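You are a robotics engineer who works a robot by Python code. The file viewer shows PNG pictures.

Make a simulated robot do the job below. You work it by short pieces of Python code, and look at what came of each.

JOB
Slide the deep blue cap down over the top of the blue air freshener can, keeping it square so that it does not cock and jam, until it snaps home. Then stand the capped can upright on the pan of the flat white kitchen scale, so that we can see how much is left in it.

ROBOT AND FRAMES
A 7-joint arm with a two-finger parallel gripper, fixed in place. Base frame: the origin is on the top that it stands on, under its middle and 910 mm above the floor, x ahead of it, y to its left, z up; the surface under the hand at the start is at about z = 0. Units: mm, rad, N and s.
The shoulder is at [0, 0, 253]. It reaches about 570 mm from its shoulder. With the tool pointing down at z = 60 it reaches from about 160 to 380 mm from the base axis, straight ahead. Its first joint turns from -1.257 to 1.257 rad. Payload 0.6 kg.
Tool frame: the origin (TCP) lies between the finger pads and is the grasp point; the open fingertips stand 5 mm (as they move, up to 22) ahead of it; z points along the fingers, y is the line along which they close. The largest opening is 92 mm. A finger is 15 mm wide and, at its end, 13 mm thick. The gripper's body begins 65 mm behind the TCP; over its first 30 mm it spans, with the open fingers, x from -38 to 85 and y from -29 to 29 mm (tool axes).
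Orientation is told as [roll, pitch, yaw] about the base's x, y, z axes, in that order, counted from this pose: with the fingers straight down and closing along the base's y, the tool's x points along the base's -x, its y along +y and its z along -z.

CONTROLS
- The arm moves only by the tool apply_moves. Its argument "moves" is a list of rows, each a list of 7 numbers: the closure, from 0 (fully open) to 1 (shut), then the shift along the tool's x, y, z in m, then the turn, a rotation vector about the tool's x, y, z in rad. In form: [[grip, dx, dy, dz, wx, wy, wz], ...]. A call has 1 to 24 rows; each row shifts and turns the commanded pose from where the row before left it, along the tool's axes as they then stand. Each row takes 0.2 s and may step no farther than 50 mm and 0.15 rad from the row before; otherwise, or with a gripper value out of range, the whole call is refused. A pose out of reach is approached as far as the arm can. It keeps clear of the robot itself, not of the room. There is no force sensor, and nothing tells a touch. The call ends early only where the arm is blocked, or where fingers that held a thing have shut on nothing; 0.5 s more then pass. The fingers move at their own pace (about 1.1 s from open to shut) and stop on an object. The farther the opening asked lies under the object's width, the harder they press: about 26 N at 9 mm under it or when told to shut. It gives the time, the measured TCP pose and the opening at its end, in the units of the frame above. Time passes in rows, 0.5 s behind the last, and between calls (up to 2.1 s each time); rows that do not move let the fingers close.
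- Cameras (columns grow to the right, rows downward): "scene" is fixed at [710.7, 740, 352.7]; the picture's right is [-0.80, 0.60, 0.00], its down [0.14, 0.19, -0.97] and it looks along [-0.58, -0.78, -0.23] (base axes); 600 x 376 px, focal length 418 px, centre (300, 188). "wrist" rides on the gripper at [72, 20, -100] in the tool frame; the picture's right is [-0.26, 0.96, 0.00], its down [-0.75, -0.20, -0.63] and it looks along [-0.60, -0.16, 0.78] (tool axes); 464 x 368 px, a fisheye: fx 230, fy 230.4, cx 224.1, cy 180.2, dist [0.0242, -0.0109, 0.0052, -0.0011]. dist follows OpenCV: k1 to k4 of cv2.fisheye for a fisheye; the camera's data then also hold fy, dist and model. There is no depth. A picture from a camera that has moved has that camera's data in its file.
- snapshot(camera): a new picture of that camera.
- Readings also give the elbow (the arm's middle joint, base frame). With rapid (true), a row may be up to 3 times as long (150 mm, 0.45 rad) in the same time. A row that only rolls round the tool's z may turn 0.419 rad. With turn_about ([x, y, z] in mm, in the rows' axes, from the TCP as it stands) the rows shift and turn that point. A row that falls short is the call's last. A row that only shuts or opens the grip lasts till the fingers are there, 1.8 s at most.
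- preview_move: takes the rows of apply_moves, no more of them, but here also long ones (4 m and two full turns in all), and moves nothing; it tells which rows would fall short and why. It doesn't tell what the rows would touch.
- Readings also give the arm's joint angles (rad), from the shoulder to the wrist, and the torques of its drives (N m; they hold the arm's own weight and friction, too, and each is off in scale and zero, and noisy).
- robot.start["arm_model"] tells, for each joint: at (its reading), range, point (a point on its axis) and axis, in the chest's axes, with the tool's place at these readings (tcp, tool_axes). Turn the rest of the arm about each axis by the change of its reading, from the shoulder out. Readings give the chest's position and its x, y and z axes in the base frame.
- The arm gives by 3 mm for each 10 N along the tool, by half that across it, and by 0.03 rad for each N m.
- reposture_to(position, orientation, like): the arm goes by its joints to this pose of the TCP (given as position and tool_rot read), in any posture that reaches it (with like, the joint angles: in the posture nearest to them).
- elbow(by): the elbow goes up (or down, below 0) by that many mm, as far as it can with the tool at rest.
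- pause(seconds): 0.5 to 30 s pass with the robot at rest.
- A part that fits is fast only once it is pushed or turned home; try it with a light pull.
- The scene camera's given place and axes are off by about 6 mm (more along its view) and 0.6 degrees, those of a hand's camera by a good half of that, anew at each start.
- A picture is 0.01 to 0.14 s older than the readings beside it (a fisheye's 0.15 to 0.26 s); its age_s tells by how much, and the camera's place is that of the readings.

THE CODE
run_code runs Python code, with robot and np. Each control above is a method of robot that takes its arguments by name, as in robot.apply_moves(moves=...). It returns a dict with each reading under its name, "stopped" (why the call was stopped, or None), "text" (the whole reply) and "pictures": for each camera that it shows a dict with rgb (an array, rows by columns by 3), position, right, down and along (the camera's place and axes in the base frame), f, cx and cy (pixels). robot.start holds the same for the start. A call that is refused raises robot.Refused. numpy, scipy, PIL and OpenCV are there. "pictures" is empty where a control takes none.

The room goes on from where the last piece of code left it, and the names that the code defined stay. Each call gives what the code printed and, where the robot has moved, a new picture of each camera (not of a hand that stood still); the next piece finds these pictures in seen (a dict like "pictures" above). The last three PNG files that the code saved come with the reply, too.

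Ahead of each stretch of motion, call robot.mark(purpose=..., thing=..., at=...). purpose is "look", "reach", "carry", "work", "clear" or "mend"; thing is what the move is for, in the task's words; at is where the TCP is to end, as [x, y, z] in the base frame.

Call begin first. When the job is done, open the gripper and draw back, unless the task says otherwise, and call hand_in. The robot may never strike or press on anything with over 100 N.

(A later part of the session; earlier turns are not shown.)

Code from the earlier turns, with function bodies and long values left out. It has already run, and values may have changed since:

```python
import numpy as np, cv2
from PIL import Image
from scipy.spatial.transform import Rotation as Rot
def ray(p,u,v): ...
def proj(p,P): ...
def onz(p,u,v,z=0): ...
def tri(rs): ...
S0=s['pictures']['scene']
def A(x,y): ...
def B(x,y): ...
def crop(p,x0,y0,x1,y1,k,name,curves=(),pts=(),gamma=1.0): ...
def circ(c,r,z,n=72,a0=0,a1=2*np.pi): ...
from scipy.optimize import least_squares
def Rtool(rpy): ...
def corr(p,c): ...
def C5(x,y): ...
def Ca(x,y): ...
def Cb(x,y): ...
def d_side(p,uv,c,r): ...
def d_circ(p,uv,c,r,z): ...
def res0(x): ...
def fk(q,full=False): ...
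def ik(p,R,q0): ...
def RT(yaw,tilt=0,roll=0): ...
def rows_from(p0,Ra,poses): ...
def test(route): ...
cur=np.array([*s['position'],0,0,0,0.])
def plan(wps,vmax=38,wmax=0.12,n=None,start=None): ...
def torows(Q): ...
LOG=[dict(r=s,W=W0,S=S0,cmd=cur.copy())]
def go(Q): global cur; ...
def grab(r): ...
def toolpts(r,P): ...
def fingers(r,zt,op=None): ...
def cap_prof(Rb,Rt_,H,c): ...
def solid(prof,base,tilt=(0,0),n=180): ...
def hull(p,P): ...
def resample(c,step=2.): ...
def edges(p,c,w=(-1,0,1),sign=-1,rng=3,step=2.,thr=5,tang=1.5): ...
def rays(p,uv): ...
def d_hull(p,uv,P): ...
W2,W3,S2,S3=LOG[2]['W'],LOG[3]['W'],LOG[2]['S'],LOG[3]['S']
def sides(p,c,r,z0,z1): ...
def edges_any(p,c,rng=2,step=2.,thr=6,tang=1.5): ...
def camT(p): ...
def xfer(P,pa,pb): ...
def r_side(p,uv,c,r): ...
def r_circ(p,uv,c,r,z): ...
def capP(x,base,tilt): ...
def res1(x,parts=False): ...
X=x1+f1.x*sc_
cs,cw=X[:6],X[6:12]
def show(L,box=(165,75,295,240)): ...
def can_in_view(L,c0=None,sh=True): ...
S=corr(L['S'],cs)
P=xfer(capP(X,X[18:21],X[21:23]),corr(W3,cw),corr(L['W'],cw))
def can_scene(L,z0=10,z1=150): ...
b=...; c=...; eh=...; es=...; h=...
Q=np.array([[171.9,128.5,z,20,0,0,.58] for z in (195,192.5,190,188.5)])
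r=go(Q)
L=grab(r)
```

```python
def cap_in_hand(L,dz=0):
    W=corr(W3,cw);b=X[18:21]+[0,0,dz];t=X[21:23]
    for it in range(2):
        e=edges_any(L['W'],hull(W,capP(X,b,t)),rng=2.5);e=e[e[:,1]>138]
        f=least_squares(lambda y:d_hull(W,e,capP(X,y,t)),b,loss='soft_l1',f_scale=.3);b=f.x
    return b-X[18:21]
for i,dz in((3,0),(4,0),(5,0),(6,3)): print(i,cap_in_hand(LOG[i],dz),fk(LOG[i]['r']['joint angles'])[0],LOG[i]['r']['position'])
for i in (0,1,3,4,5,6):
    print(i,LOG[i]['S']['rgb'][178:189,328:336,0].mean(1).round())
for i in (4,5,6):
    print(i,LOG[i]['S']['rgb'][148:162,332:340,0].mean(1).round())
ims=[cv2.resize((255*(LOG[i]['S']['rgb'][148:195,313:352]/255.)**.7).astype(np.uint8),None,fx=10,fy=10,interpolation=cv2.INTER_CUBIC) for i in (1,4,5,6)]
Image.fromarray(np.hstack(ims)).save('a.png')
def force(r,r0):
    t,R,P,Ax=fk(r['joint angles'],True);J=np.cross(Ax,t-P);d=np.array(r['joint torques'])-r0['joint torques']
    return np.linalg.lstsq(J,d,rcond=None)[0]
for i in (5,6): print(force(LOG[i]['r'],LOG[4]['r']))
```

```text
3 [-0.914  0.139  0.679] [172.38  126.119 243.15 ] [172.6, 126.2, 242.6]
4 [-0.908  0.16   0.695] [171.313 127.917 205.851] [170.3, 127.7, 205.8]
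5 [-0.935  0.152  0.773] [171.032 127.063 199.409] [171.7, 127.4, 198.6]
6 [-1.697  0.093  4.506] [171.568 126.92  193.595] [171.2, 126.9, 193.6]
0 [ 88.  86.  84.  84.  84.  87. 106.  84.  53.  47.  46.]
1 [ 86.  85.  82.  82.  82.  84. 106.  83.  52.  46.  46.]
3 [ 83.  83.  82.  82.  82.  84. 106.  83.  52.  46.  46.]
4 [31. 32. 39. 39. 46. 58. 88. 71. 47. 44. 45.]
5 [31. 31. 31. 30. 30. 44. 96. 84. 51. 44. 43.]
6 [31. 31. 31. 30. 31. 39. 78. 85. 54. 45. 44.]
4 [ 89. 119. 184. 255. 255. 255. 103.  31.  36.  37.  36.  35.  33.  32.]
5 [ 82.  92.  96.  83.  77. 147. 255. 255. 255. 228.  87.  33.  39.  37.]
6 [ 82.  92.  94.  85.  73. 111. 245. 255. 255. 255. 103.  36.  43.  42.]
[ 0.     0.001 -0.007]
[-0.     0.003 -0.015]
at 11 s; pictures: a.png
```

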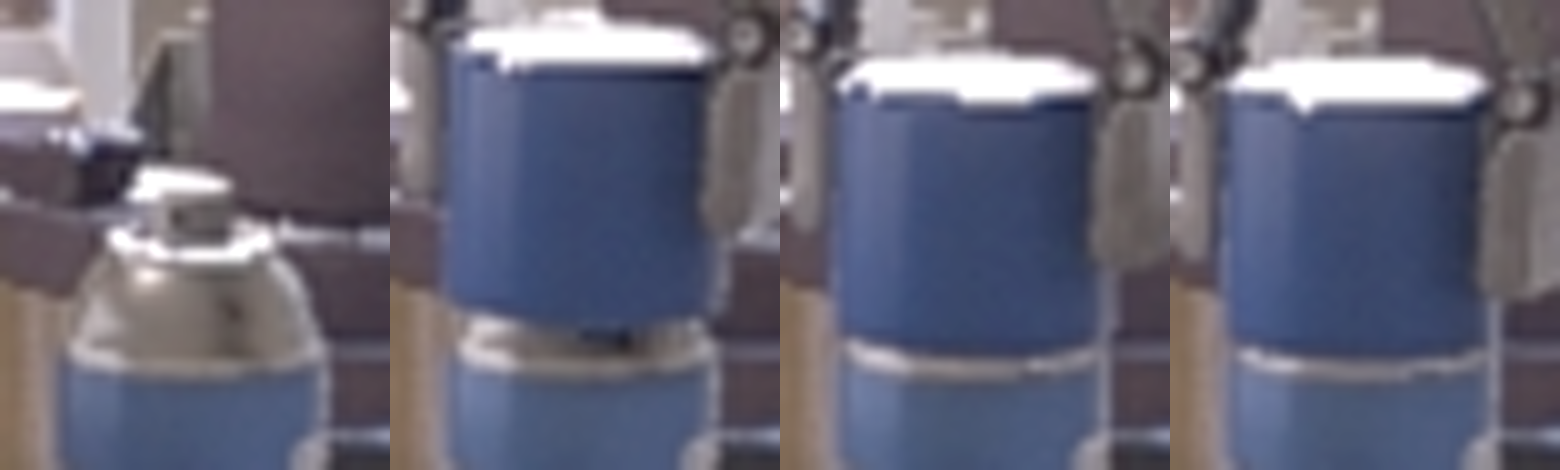

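```python
robot.mark(purpose='work',thing='deep blue cap',at=[172,128,201])
Q=np.array([[171.9,128.5,z,20,0,0,.58] for z in (192,196,199,201)])
r=go(Q);L=grab(r);can_scene(L);show(L,(165,55,295,240))
print(cap_in_hand(L,3),force(r,LOG[4]['r'])*1000)
ims=[cv2.resize((255*(LOG[i]['S']['rgb'][145:270,313:352]/255.)**.7).astype(np.uint8),None,fx=9,fy=9,interpolation=cv2.INTER_CUBIC) for i in (1,5,6,7)]
Image.fromarray(np.hstack(ims)).save('b.png')
```

```text
cmd [171.9  128.5  201.    20.     0.     0.     0.58] 4 rows; stopped: None
time_s: 12.6
position: [170.5, 128.5, 199.5]
tool_rot: [-0.002, -0.004, 0.349]
opening: 56.0
joint angles: [-0.461, 0.049, 0.197, 1.95, 0.028, 1.141, 0.283]
joint torques: [-0.06, -3.32, 0.12, -3.0, -0.04, 0.06, 0.01]
elbow: [28.4, 20.1, 441.6]
joints allow a turn about the tool's z of: [2.618, -3.316]
can label shift in scene, mm (right,down) upper/lower [array([ 1.505, -5.69 ]), array([ 1.538, -5.255])]
cap base if no slip [171.713 127.896 164.671] can [171.788 127.794] 161.56217681375404
[-1.665  0.021  5.734] [-1.18   0.825  5.587]
at 13 s; pictures: scene, wrist, a.png, c.png, b.png
```

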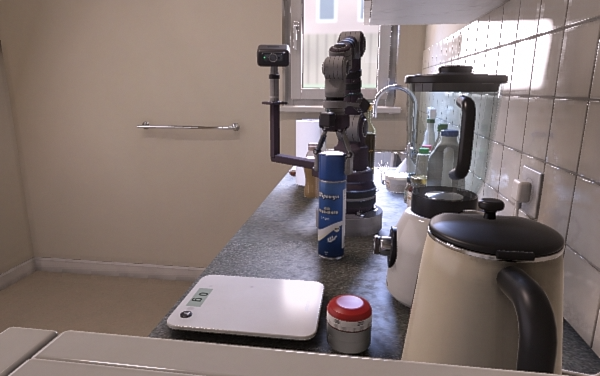

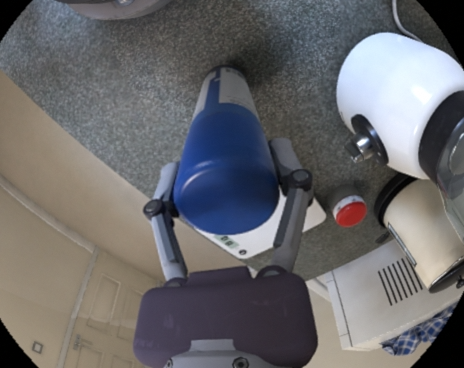

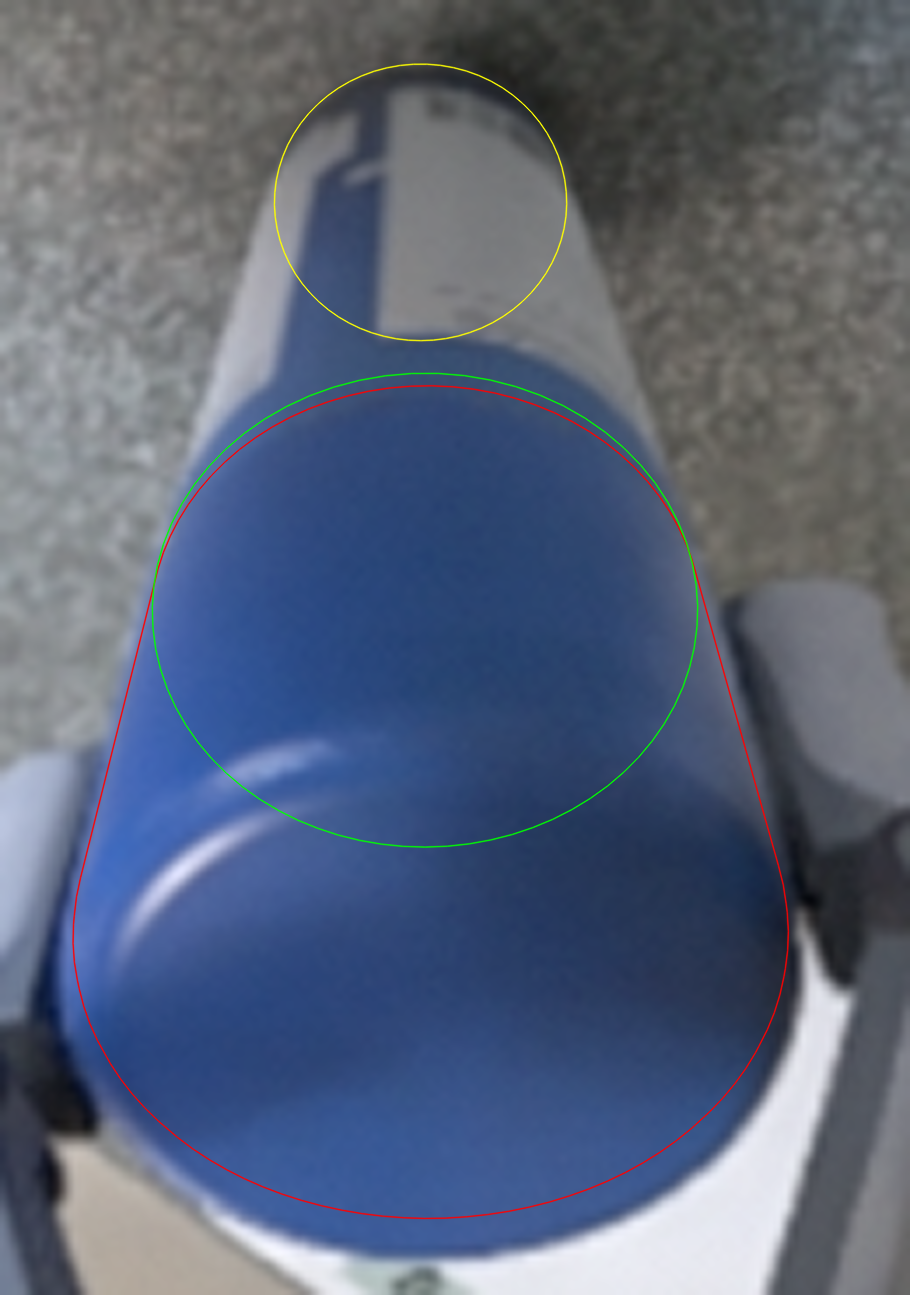

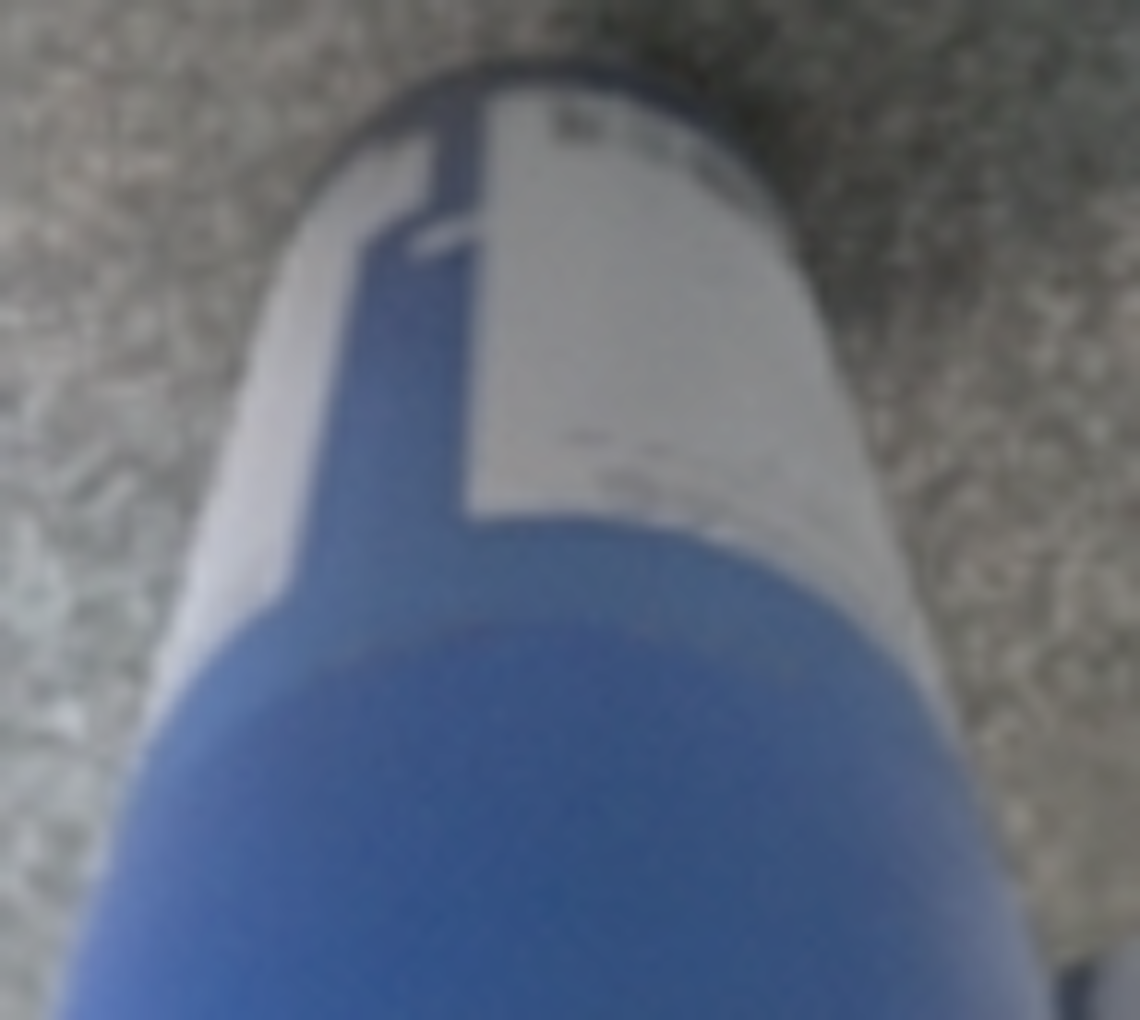

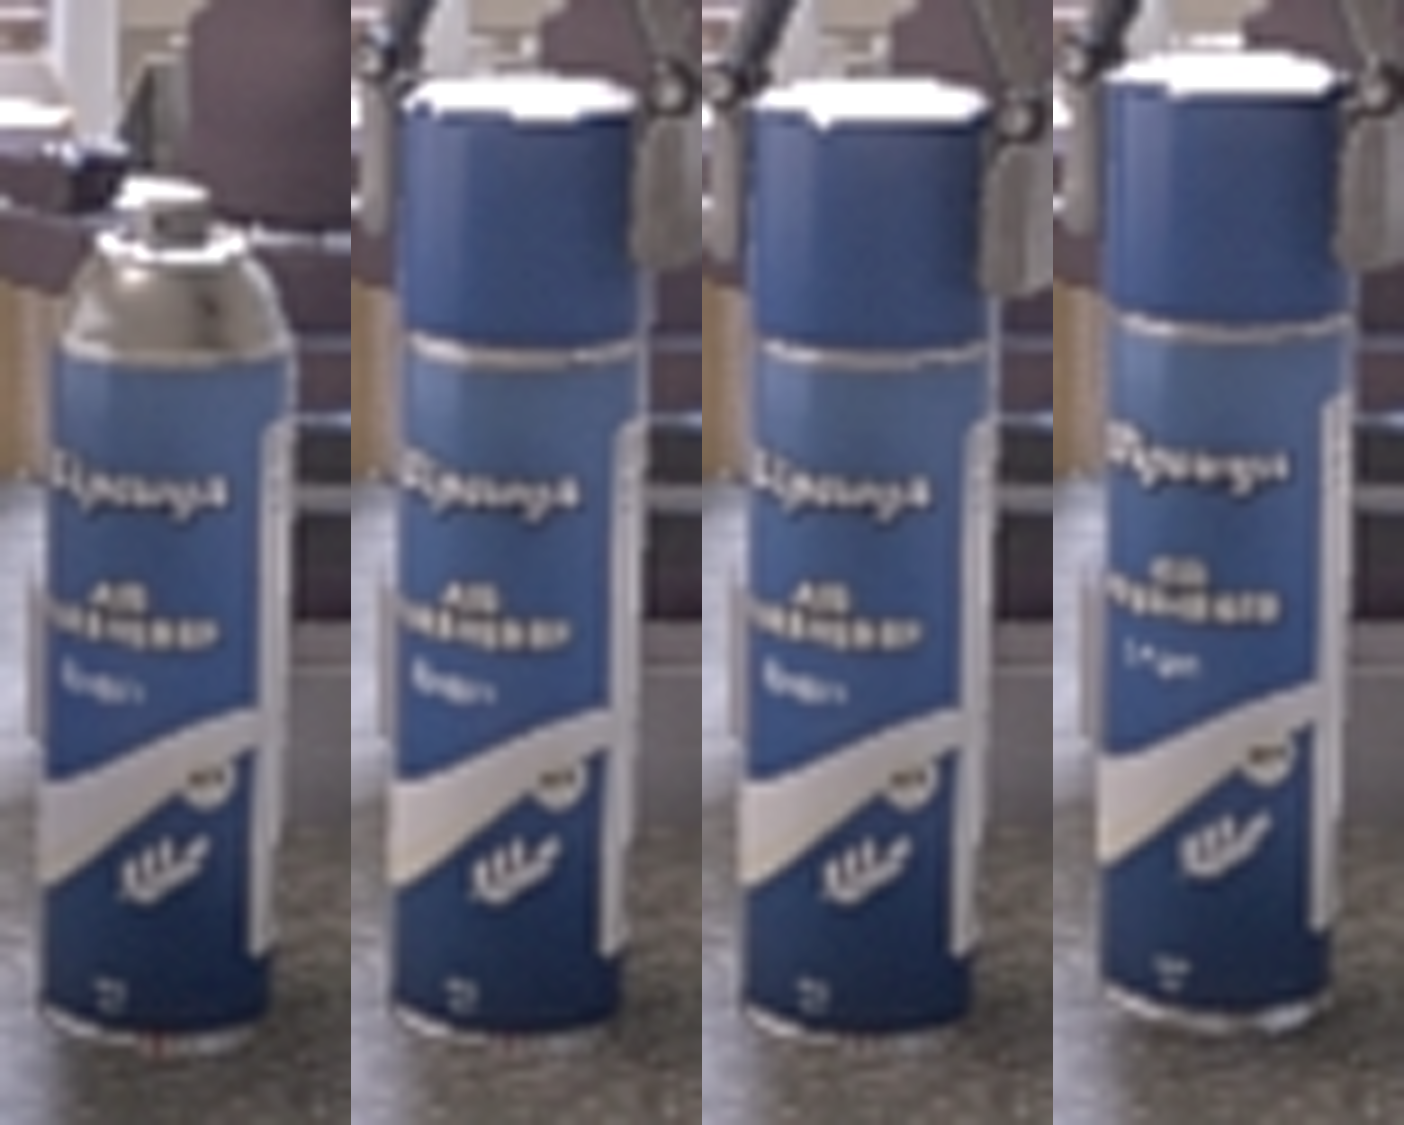

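```python
def box(x0,x1,y0,y1,z0,z1,n=7):
    return np.stack(np.meshgrid(np.linspace(x0,x1,n),np.linspace(y0,y1,n),np.linspace(z0,z1,n)),-1).reshape(-1,3)
G=[box(-38,85,-29,29,-95,-65,11)]
for sg in(-1,1):
    G.append(box(-7.5,7.5,sg*46,sg*59,-30,5))
    for t in np.linspace(0,1,12):
        G.append(np.array([[x,sg*(8+t*36),-63+t*36] for x in(-12,0,12)]))
G=np.vstack(G)
def clear(q,c,z0=0):
    P=G@RT(*q[3:6]).T+q[:3];dr=np.hypot(*(P[:,:2]-c).T)-28;dz=P[:,2]-216-z0
    return np.where((dr>0)&(dz>0),np.hypot(dr,dz),np.maximum(dr,dz)).min()
canxy=np.array([171.0,128.8])
down=np.array([[171.9,128.5,z,20,0,0,g] for z,g in ((197.5,.58),(194.5,.58),(193.5,.58),(193.5,0))])
yawg,tiltg=103,64
gp=np.r_[canxy-2.5*np.array([np.cos(np.radians(yawg)),np.sin(np.radians(yawg))]),133]
Qp=plan([(171.5,128,192,66,18,0,0),(171.5,126.5,172,94,46,0,0),(*gp,yawg,tiltg,0,0)],start=down[-1],vmax=16,wmax=.135)
print(np.c_[Qp,[clear(q,canxy) for q in Qp]])
S=corr(S0,cs);cn={nm:onz(S,*A(*pt),z=X[30]) for nm,pt in dict(a=(255,577),b=(742,607),c=(697,832),d=(92,783),btn=(183,737),disp1=(291,636),disp2=(246,706)).items()}
print(cn,np.mean([cn[k] for k in 'abcd'],0))
print(robot.preview_move(moves=torows(np.vstack([down,Qp])))['text'])
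```

```text
[[171.871 128.499 193.497  22.426   0.429   0.      0.     14.148]
 [171.814 128.487 193.469  27.244   1.456   0.      0.     14.092]
 [171.73  128.448 193.374  34.371   3.403   0.      0.     13.969]
 [171.654 128.387 193.214  41.36    5.801   0.      0.     13.798]
 [171.589 128.305 192.986  48.195   8.609   0.      0.     13.584]
 [171.538 128.205 192.688  54.867  11.783   0.      0.     13.341]
 [171.507 128.091 192.318  61.376  15.282   0.      0.     13.098]
 [171.5   127.957 191.811  67.712  19.083   0.      0.     12.871]
 [171.5   127.704 190.201  73.663  23.46    0.      0.     11.91 ]
 [171.5   127.366 187.378  79.193  28.359   0.      0.     10.702]
 [171.5   127.013 183.515  84.34   33.659   0.      0.      9.031]
 [171.5   126.705 178.67   89.114  39.298   0.      0.      6.984]
 [171.5   126.512 172.797  93.493  45.249   0.      0.      7.914]
 [171.51  126.434 163.106  97.351  51.548   0.      0.     11.677]
 [171.535 126.382 148.287 100.535  57.983   0.      0.      9.442]
 [171.553 126.366 138.096 102.228  61.999   0.      0.     14.046]
 [171.562 126.364 133.    103.     64.      0.      0.     16.264]]
{'a': array([437.234,  82.333,  18.308]), 'b': array([278.379, 236.898,  18.308]), 'c': array([398.766, 355.83 ,  18.308]), 'd': array([553.972, 203.59 ,  18.308]), 'btn': array([515.991, 193.423,  18.308]), 'disp1': array([448.671, 144.036,  18.308]), 'disp2': array([487.647, 186.363,  18.308])} [417.088 219.663  18.308]
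every row is in reach
at 13 s; pictures: scene, wrist
```

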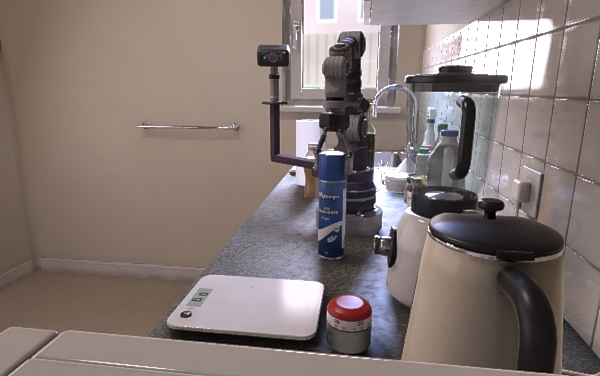

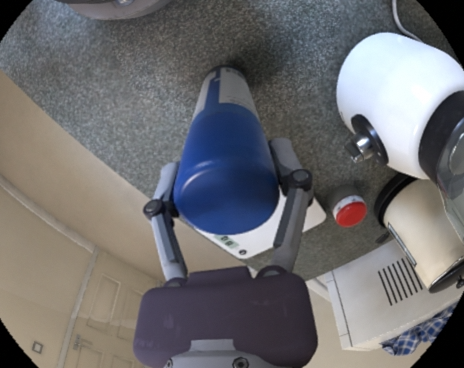

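```python
def around(back,z,yaw,tilt,g=0): return (*(canxy-back*np.array([np.cos(np.radians(yaw)),np.sin(np.radians(yaw))])),z,yaw,tilt,0,g)
Qp=plan([around(3,194,66,18),around(11,178,94,46),around(10,148,101.5,60),around(2.5,133,yawg,tiltg)],start=down[-1],vmax=18,wmax=.14)
cl=np.array([clear(q,canxy) for q in Qp]);print(cl)
Q=np.vstack([down,Qp]);pv=robot.preview_move(moves=torows(Q))['text'];print(pv)
if cl.min()>11 and pv.startswith('every'):
    robot.mark(purpose='work',thing='deep blue cap',at=[172,128,194])
    r=go(down[:3])
    robot.mark(purpose='reach',thing='capped air freshener can',at=[172,126,133])
    r=go(Q[3:]);L=grab(r)
    W=corr(L['W'],cw)
    crop(L['W'],0,0,464,368,3,'a.png',curves=[proj(W,circ(canxy,27.5,z)) for z in (0,133,161.6)],gamma=.8)
    crop(L['S'],220,90,400,280,6,'b.png',gamma=.7)
```

```text
[14.244 14.389 14.581 14.742 14.883 15.03  15.226 15.43  15.211 14.464 13.681 14.015 16.221 18.006 18.04  17.971 16.264]
every row is in reach
cmd [171.9  128.5  193.5   20.     0.     0.     0.58] 3 rows; stopped: None
time_s: 13.4
position: [171.2, 128.4, 192.8]
tool_rot: [-0.003, -0.002, 0.348]
opening: 56.0
joint angles: [-0.463, 0.058, 0.197, 1.972, 0.031, 1.11, 0.281]
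joint torques: [0.14, -2.83, 0.06, -2.06, -0.09, -0.16, 0.03]
elbow: [28.1, 21.4, 439.0]
joints allow a turn about the tool's z of: [2.618, -3.316]
cmd [171.562 126.364 133.    103.     64.      0.      0.   ] 18 rows; stopped: None
time_s: 18.1
position: [171.2, 127.7, 133.3]
tool_rot: [-0.002, -1.117, 1.802]
opening: 92.0
joint angles: [0.229, 0.824, -0.187, 2.121, -1.297, 0.585, -1.627]
joint torques: [0.29, -2.93, 0.65, -0.66, -1.0, -0.05, 0.04]
elbow: [149.3, -41.3, 365.7]
joints allow a turn about the tool's z of: [4.712, -1.396]
at 18 s; pictures: scene, wrist, a.png, b.png
```

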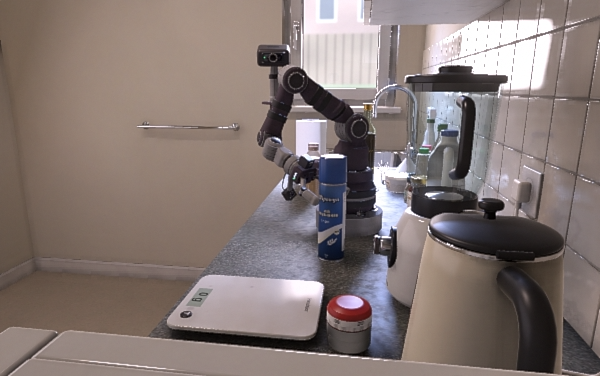

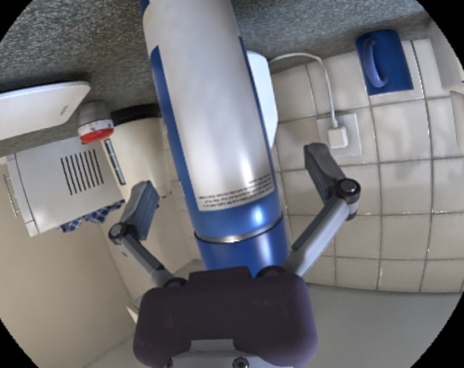

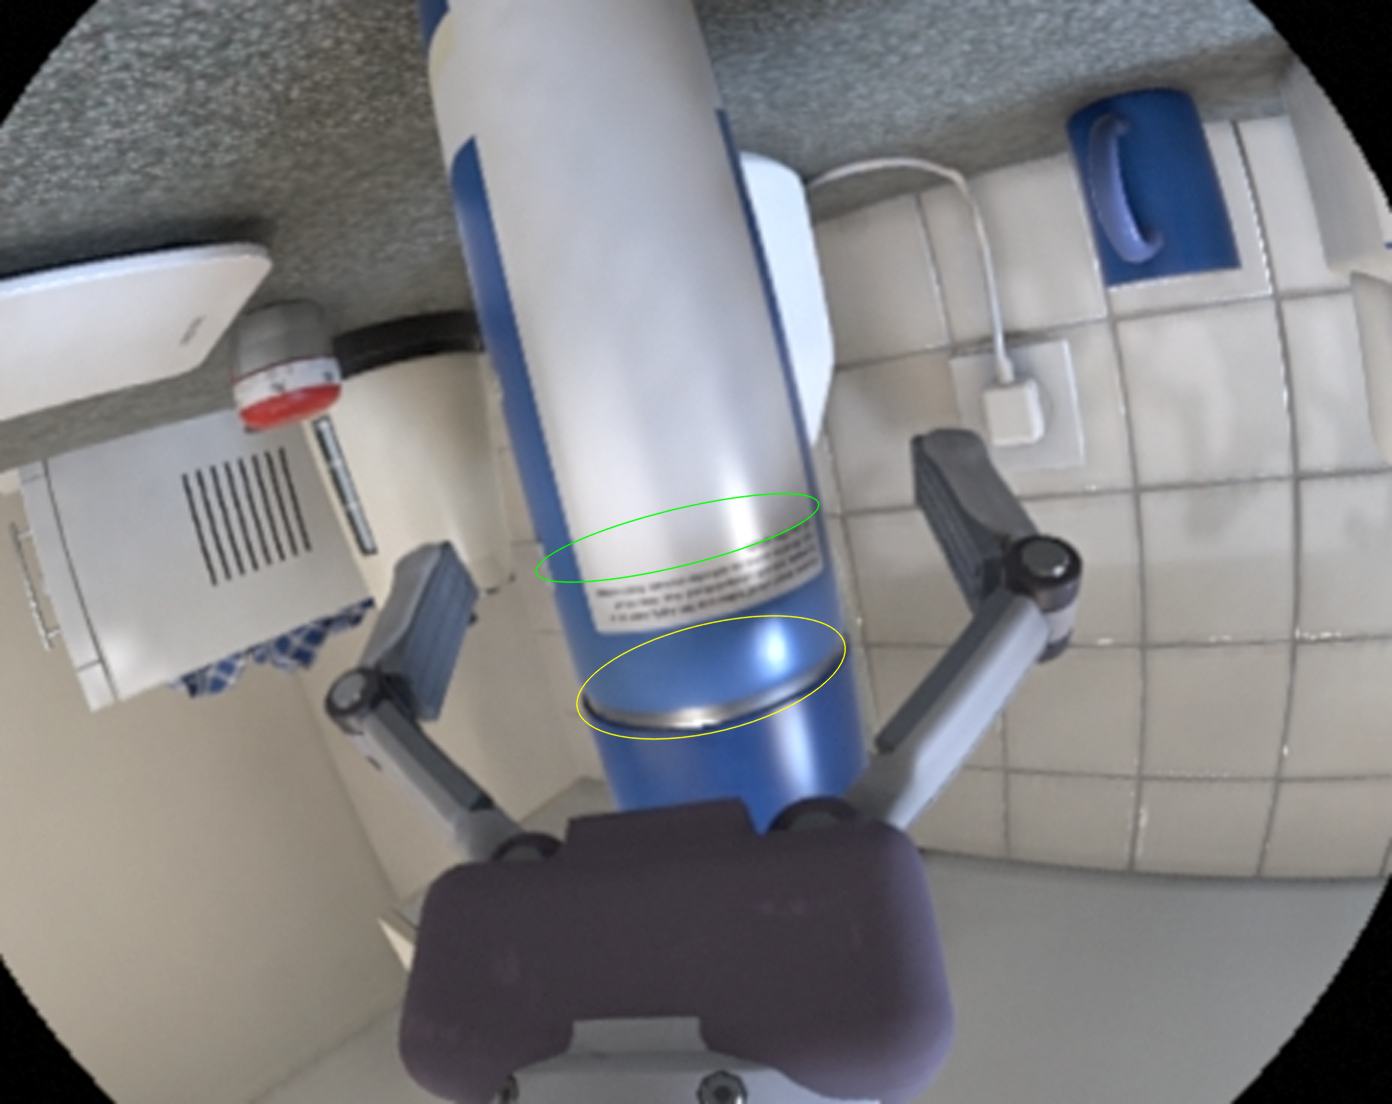

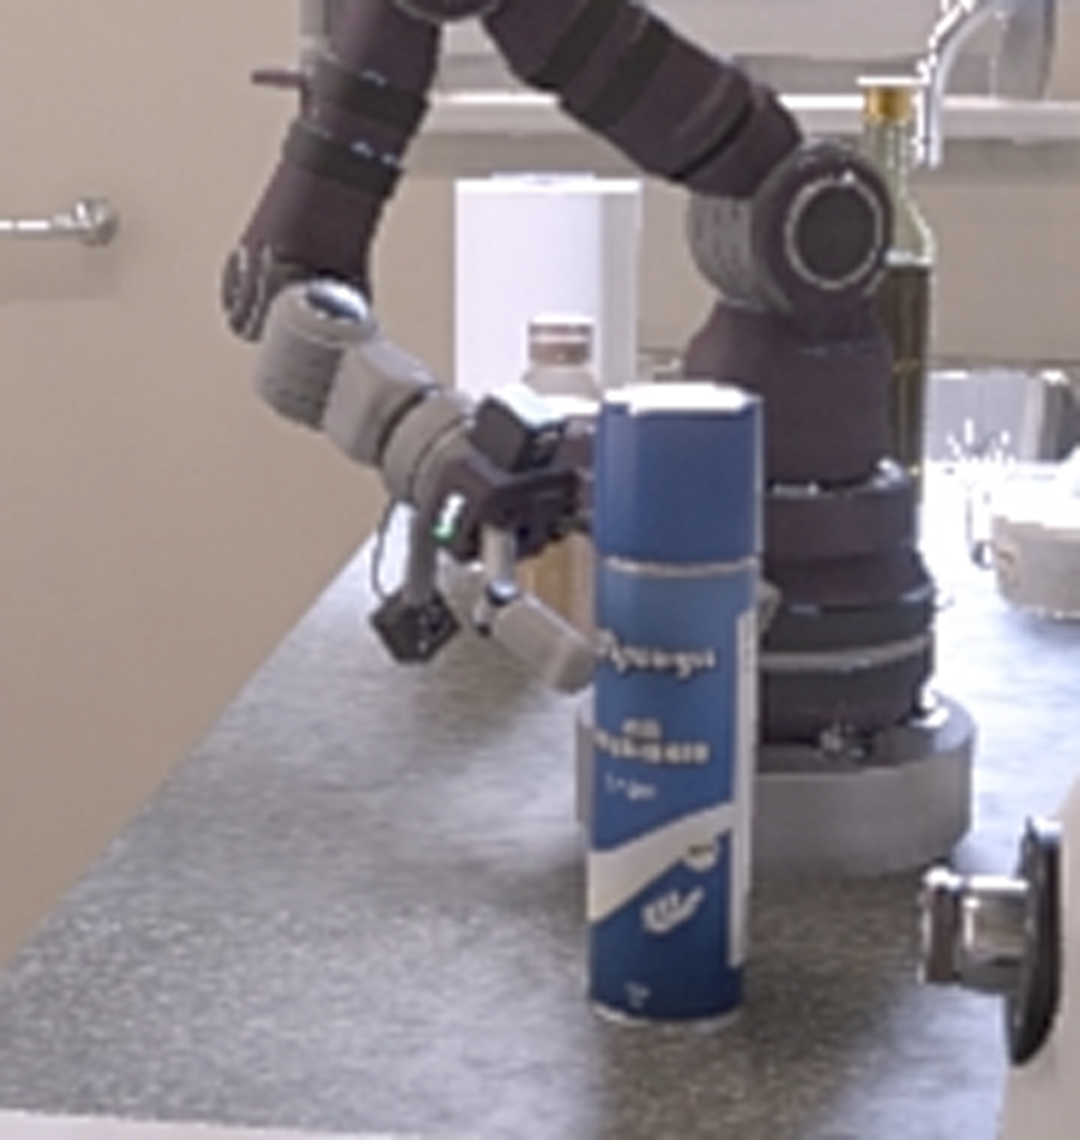

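```python
crop(L['W'],185,195,295,260,13,'a.png',gamma=.7)
can_scene(L)
c=canxy.copy()
for it in range(3):
    sd,a=sides(W,c,27.5,45,190)
    es=np.vstack([edges_any(L['W'],k,step=3,rng=3.5 if it==0 else 2) for k in sd])
    f=least_squares(lambda y:r_side(W,es,y,27.5),c,loss='soft_l1',f_scale=.3);c=f.x
print('can',c,'in tool',Rtool(r['tool_rot']).T@(np.r_[c,133]-r['position']))
crop(L['W'],90,0,380,290,4,'b.png',pts=[es],curves=[proj(W,k) for k in fingers(r,5)]+sides(W,c,27.5,30,200)[0],gamma=.8)
```

```text
can label shift in scene, mm (right,down) upper/lower [array([1.211, 0.224]), array([1.406, 0.496])]
can [169.589 131.966] in tool [-1.713  0.599  4.195]
at 18 s; pictures: a.png, b.png
```

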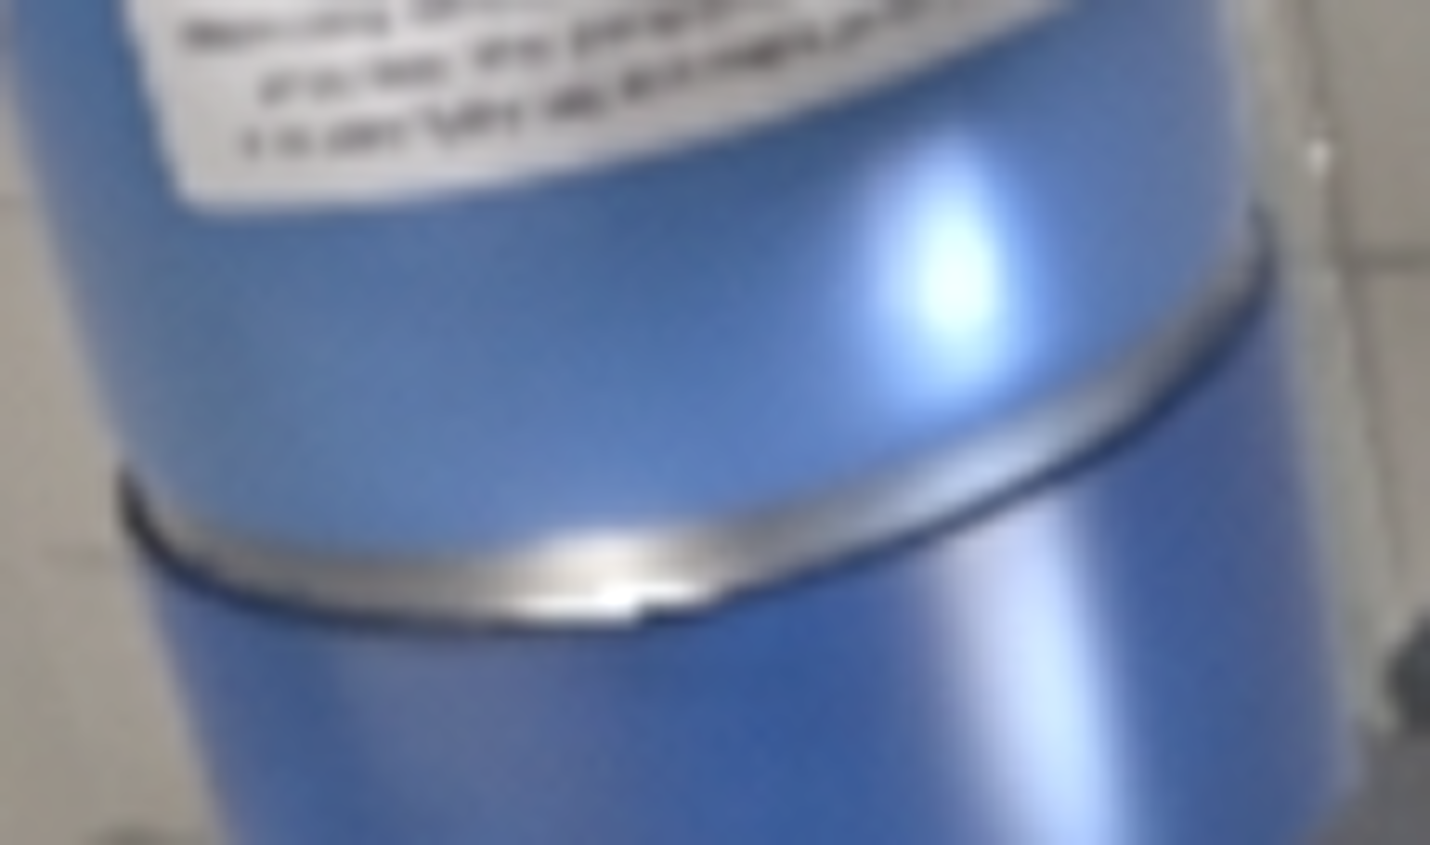

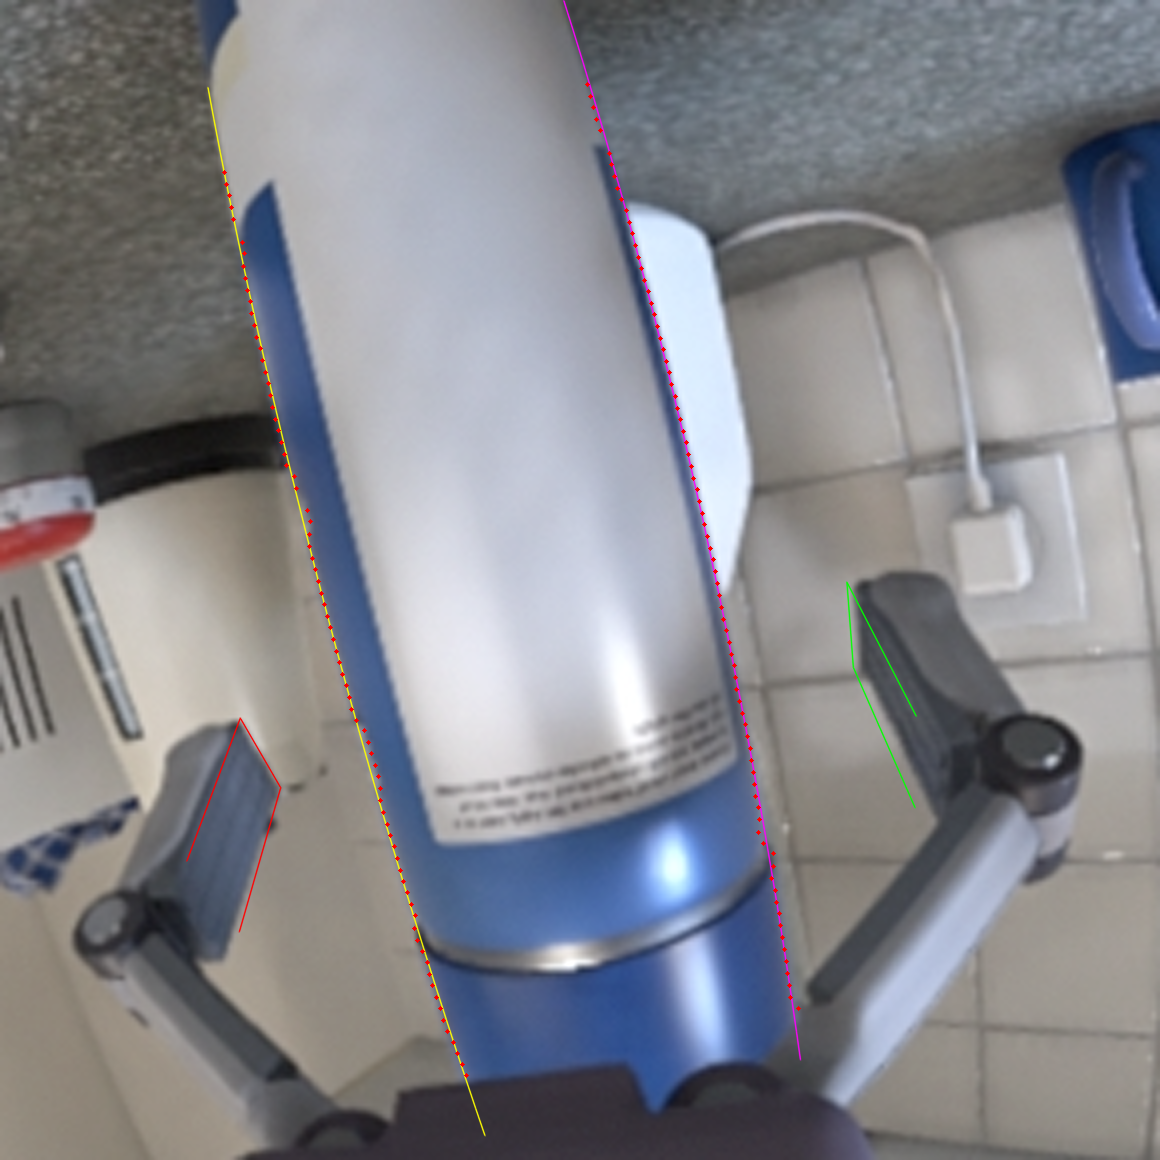

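```python
q=cur.copy();q[6]=.58
Qc=plan([(176,127,158,101,64,0,.58),(250,152,178,78,64,0,.58),(365,211,176,51,64,0,.58),(401,229,160,45,64,0,.58)],start=q,vmax=30,wmax=.12)
pv=robot.preview_move(moves=torows(np.vstack([q,Qc])))['text'];print(pv);print(Qc)
if pv.startswith('every'):
    robot.mark(purpose='reach',thing='capped air freshener can',at=[172,126,133])
    r=go(np.array([q]));Lg=grab(r)
    if 50<r['opening']<58:
        robot.mark(purpose='carry',thing='capped air freshener can',at=[401,229,151])
        r=go(Qc);L=grab(r)
        S=corr(L['S'],cs)
        ax=xfer(np.array([[*c,0],[*c,216]]),corr(Lg['W'],cw),corr(L['W'],cw));print(ax)
        crop(L['S'],150,160,390,350,6,'a.png',curves=[proj(S,ax),proj(S,circ(ax[0],27.5,18.3))],gamma=.8)
        Image.fromarray(np.hstack([Lg['W']['rgb'],L['W']['rgb']])).resize((1856,736),Image.BICUBIC).save('b.png')
```

```text
every row is in reach
[[172.348 126.439 142.067 102.558  64.      0.      0.58 ]
 [176.987 127.179 159.313 100.597  64.      0.      0.58 ]
 [195.237 132.423 169.674  94.338  64.      0.      0.58 ]
 [215.265 139.149 174.73   88.08   64.      0.      0.58 ]
 [236.388 146.77  177.453  81.822  64.      0.      0.58 ]
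 [259.037 155.778 177.989  75.564  64.      0.      0.58 ]
 [283.127 167.27  177.854  69.323  64.      0.      0.58 ]
 [307.282 180.    177.557  63.421  64.      0.      0.58 ]
 [331.249 193.075 177.079  57.938  64.      0.      0.58 ]
 [355.292 205.999 176.37   52.884  64.      0.      0.58 ]
 [379.17  218.124 172.253  48.46   64.      0.      0.58 ]
 [393.784 225.415 164.233  46.091  64.      0.      0.58 ]
 [401.    229.    160.     45.     64.      0.      0.58 ]]
cmd [171.562 126.364 133.    103.     64.      0.      0.58 ] 1 rows; stopped: None
time_s: 19.2
position: [171.5, 127.7, 133.5]
tool_rot: [0.0, -1.117, 1.797]
opening: 56.6
joint angles: [0.229, 0.826, -0.185, 2.121, -1.297, 0.583, -1.625]
joint torques: [-0.02, -3.12, 0.36, -0.34, -0.88, 0.1, -0.02]
elbow: [149.3, -41.3, 365.7]
joints allow a turn about the tool's z of: [4.712, -1.396]
cmd [401.   229.   160.    45.    64.     0.     0.58] 13 rows; stopped: None
time_s: 22.4
position: [400.5, 228.4, 160.6]
tool_rot: [0.009, -1.11, 0.775]
opening: 55.6
joint angles: [-0.18, 0.873, 0.216, 1.52, -0.339, -0.234, -0.45]
joint torques: [-0.47, -5.81, 0.69, -3.65, -0.63, -1.19, -0.17]
elbow: [157.3, 30.9, 358.2]
joints allow a turn about the tool's z of: [4.887, -4.887]
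[[401.765 232.738  27.89 ]
 [403.724 232.661 243.881]]
at 22 s; pictures: scene, wrist, a.png, b.png
```

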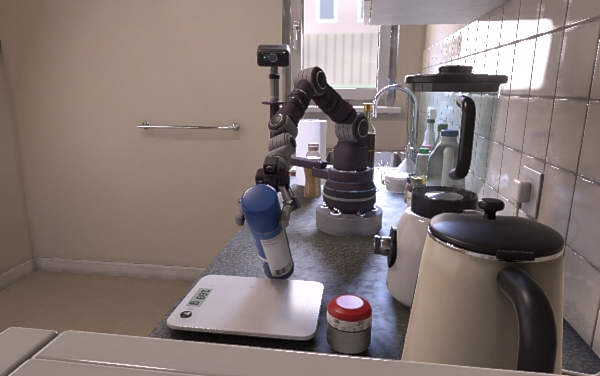

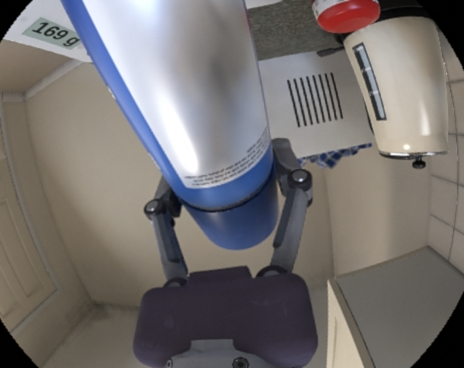

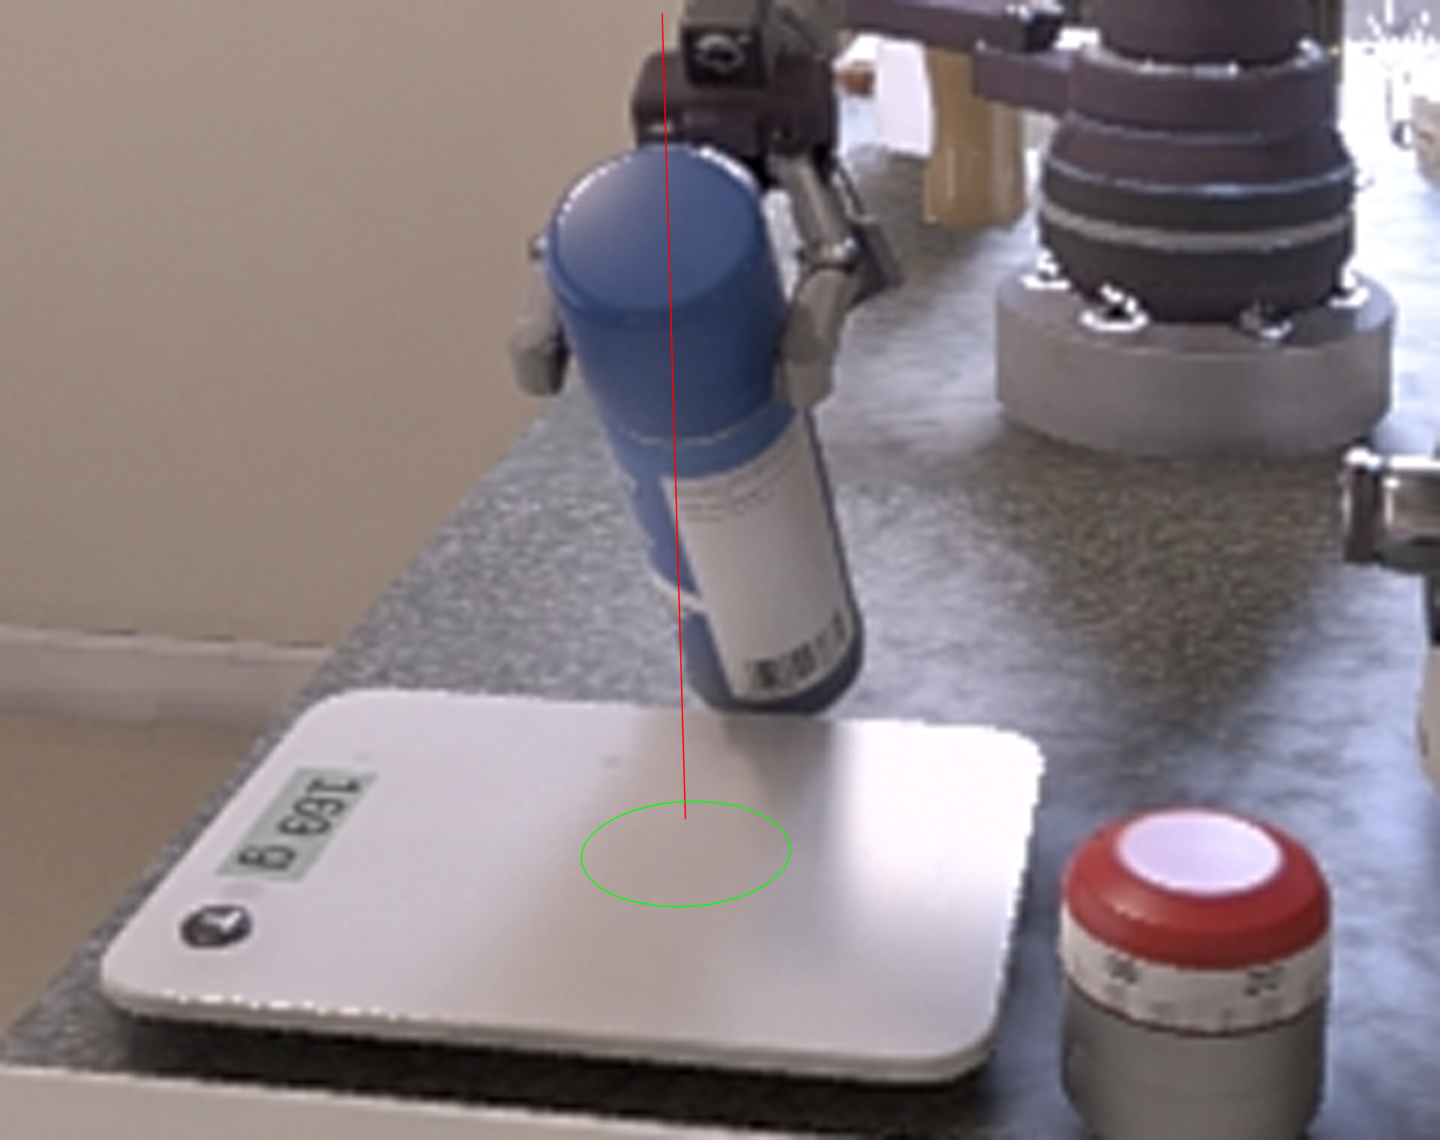

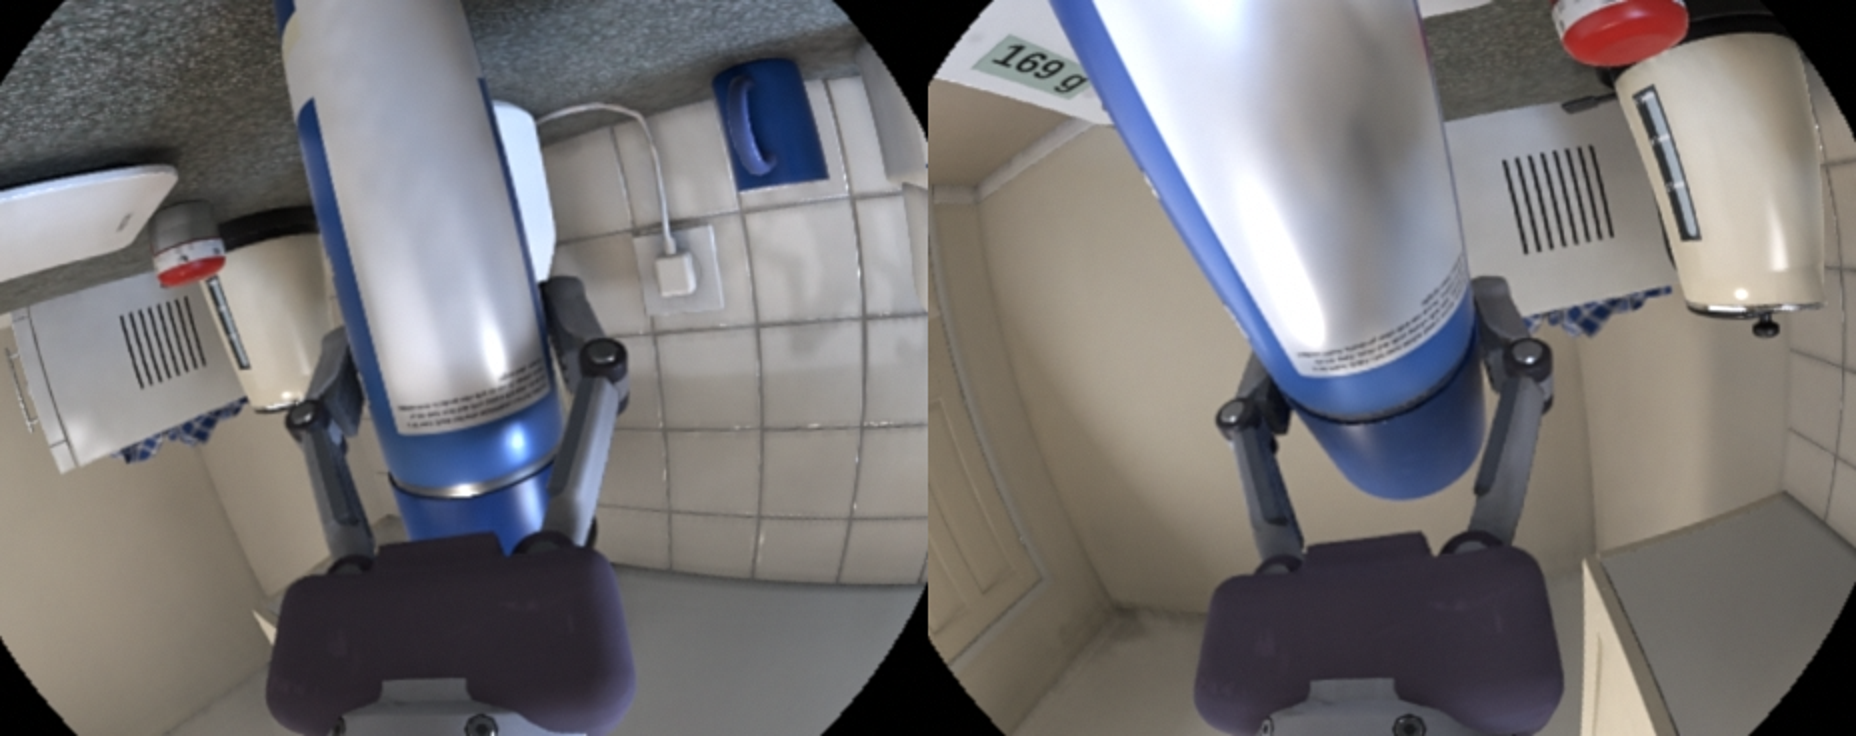

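```python
Lm=L;Wm=corr(Lm['W'],cw);Sm=corr(Lm['S'],cs)
def Cm(x,y): return (150+(x+.5)/6-.5,160+(y+.5)/6-.5)
def Cw(x,y): return ((x-928+.5)/2-.5,(y+.5)/2-.5)
def axR(t): return Rot.from_rotvec([t[0],t[1],0]).as_matrix()
def local(p,b,t):
    R=axR(t);q=dict(p);q['position']=R.T@(p['position']-b)
    for k in('right','down','along'): q[k]=R.T@p[k]
    return q
canprof=np.array([[26.5,0],[27.3,2],[27.9,163.5],[27.7,211],[26.5,214.3],[23,215.6]])
def fitcan(L,b,t,rngs=(4,2.5,2),zr=(75,200)):
    W=corr(L['W'],cw);S=corr(L['S'],cs);y=np.r_[b,t]
    for rng in rngs:
        Wl=local(W,y[:3],y[3:]);sd,a=sides(Wl,(0,0),27.4,*zr)
        es=np.vstack([edges_any(L['W'],k,step=3,rng=rng) for k in sd]);es=es[es[:,1]>3]
        eh=edges_any(L['W'],proj(Wl,circ((0,0),27.3,ZL,40,a-.5,a+.5)),rng=rng,thr=15)
        eS=edges_any(L['S'],hull(S,solid(canprof,y[:3],y[3:],60)),rng=min(rng,2.5))
        def f(y):
            Wl=local(W,y[:3],y[3:])
            return np.r_[.5*r_side(Wl,es,np.zeros(2),27.4),.7*r_circ(Wl,eh,(0,0),27.3,ZL),d_hull(S,eS,solid(canprof,y[:3],y[3:],60))]
        y=least_squares(f,y,loss='cauchy',f_scale=.5,x_scale=[1,1,1,.01,.01]).x
    return y
# height of the white label's top edge, from the picture taken with the can standing
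Wg=corr(Lg['W'],cw);o,d=ray(Wg,(470+.5)/2-.5,(428+.5)/2-.5)
tt=np.linspace(40,140,4000);P=o+tt[:,None]*d;ZL=P[np.argmax(np.hypot(*(P[:,:2]-c).T)<27.4)][2];print('ZL',ZL)
def f(y):
    Wl=local(Wm,y[:3],y[3:]);Sl=local(Sm,y[:3],y[3:])
    return np.r_[r_side(Wl,[Cw(1050,10),Cw(1150,195),Cw(1240,345),Cw(1422,20),Cw(1460,230)],np.zeros(2),27.4),r_circ(Wl,Cw(1380,364),(0,0),27.3,ZL),
        proj(Sl,[0,0,215.6])[0]-Cm(655,228),r_side(Sl,[Cm(640,530),Cm(680,660),Cm(820,470),Cm(860,620)],np.zeros(2),27.4)]
y=least_squares(f,[340,175,35,-.4,.45],x_scale=[1,1,1,.01,.01]).x;print(y)
ym=fitcan(Lm,y[:3],y[3:]);print(ym)
def report(L,y):
    r=L['r'];Rt=Rtool(r['tool_rot']);a=axR(y[3:])[:,2];P=solid(canprof,y[:3],y[3:]);
    print('base',y[:3],'axis',a,'lean',np.degrees(np.arccos(a[2])),'az',np.degrees(np.arctan2(a[1],a[0])),'lowest',P[P[:,2].argmin()])
    print('axis in tool',Rt.T@a,'TCP in can',axR(y[3:]).T@(np.array(r['position'])-y[:3]))
report(Lm,ym)
out=np.array([cn[k] for k in 'abcda'])
crop(Lm['S'],150,160,390,350,6,'a.png',curves=[hull(Sm,solid(canprof,ym[:3],ym[3:])),proj(Sm,out)],gamma=.8)
Wl=local(Wm,ym[:3],ym[3:]);crop(Lm['W'],40,0,360,290,4,'b.png',curves=sides(Wl,(0,0),27.4,40,210)[0]+[proj(Wl,circ((0,0),27.3,ZL))],gamma=.8)
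Image.fromarray(np.vstack([S0['rgb'][160:360,150:400],seen['scene']['rgb'][160:360,150:400]])).resize((750,1200),Image.BICUBIC).save('c.png')
```

```text
ZL 147.31327073393115
[319.178 153.667  19.983  -0.432   0.467]
[318.895 153.278  22.75   -0.456   0.484]
base [318.895 153.278  22.75 ] axis [0.449 0.423 0.787] lean 38.081394029105795 az 43.281395976351405 lowest [333.851 167.82    6.406]
axis in tool [-0.979 -0.014  0.202] TCP in can [  2.521   0.646 176.914]
at 22 s; pictures: a.png, b.png, c.png
```

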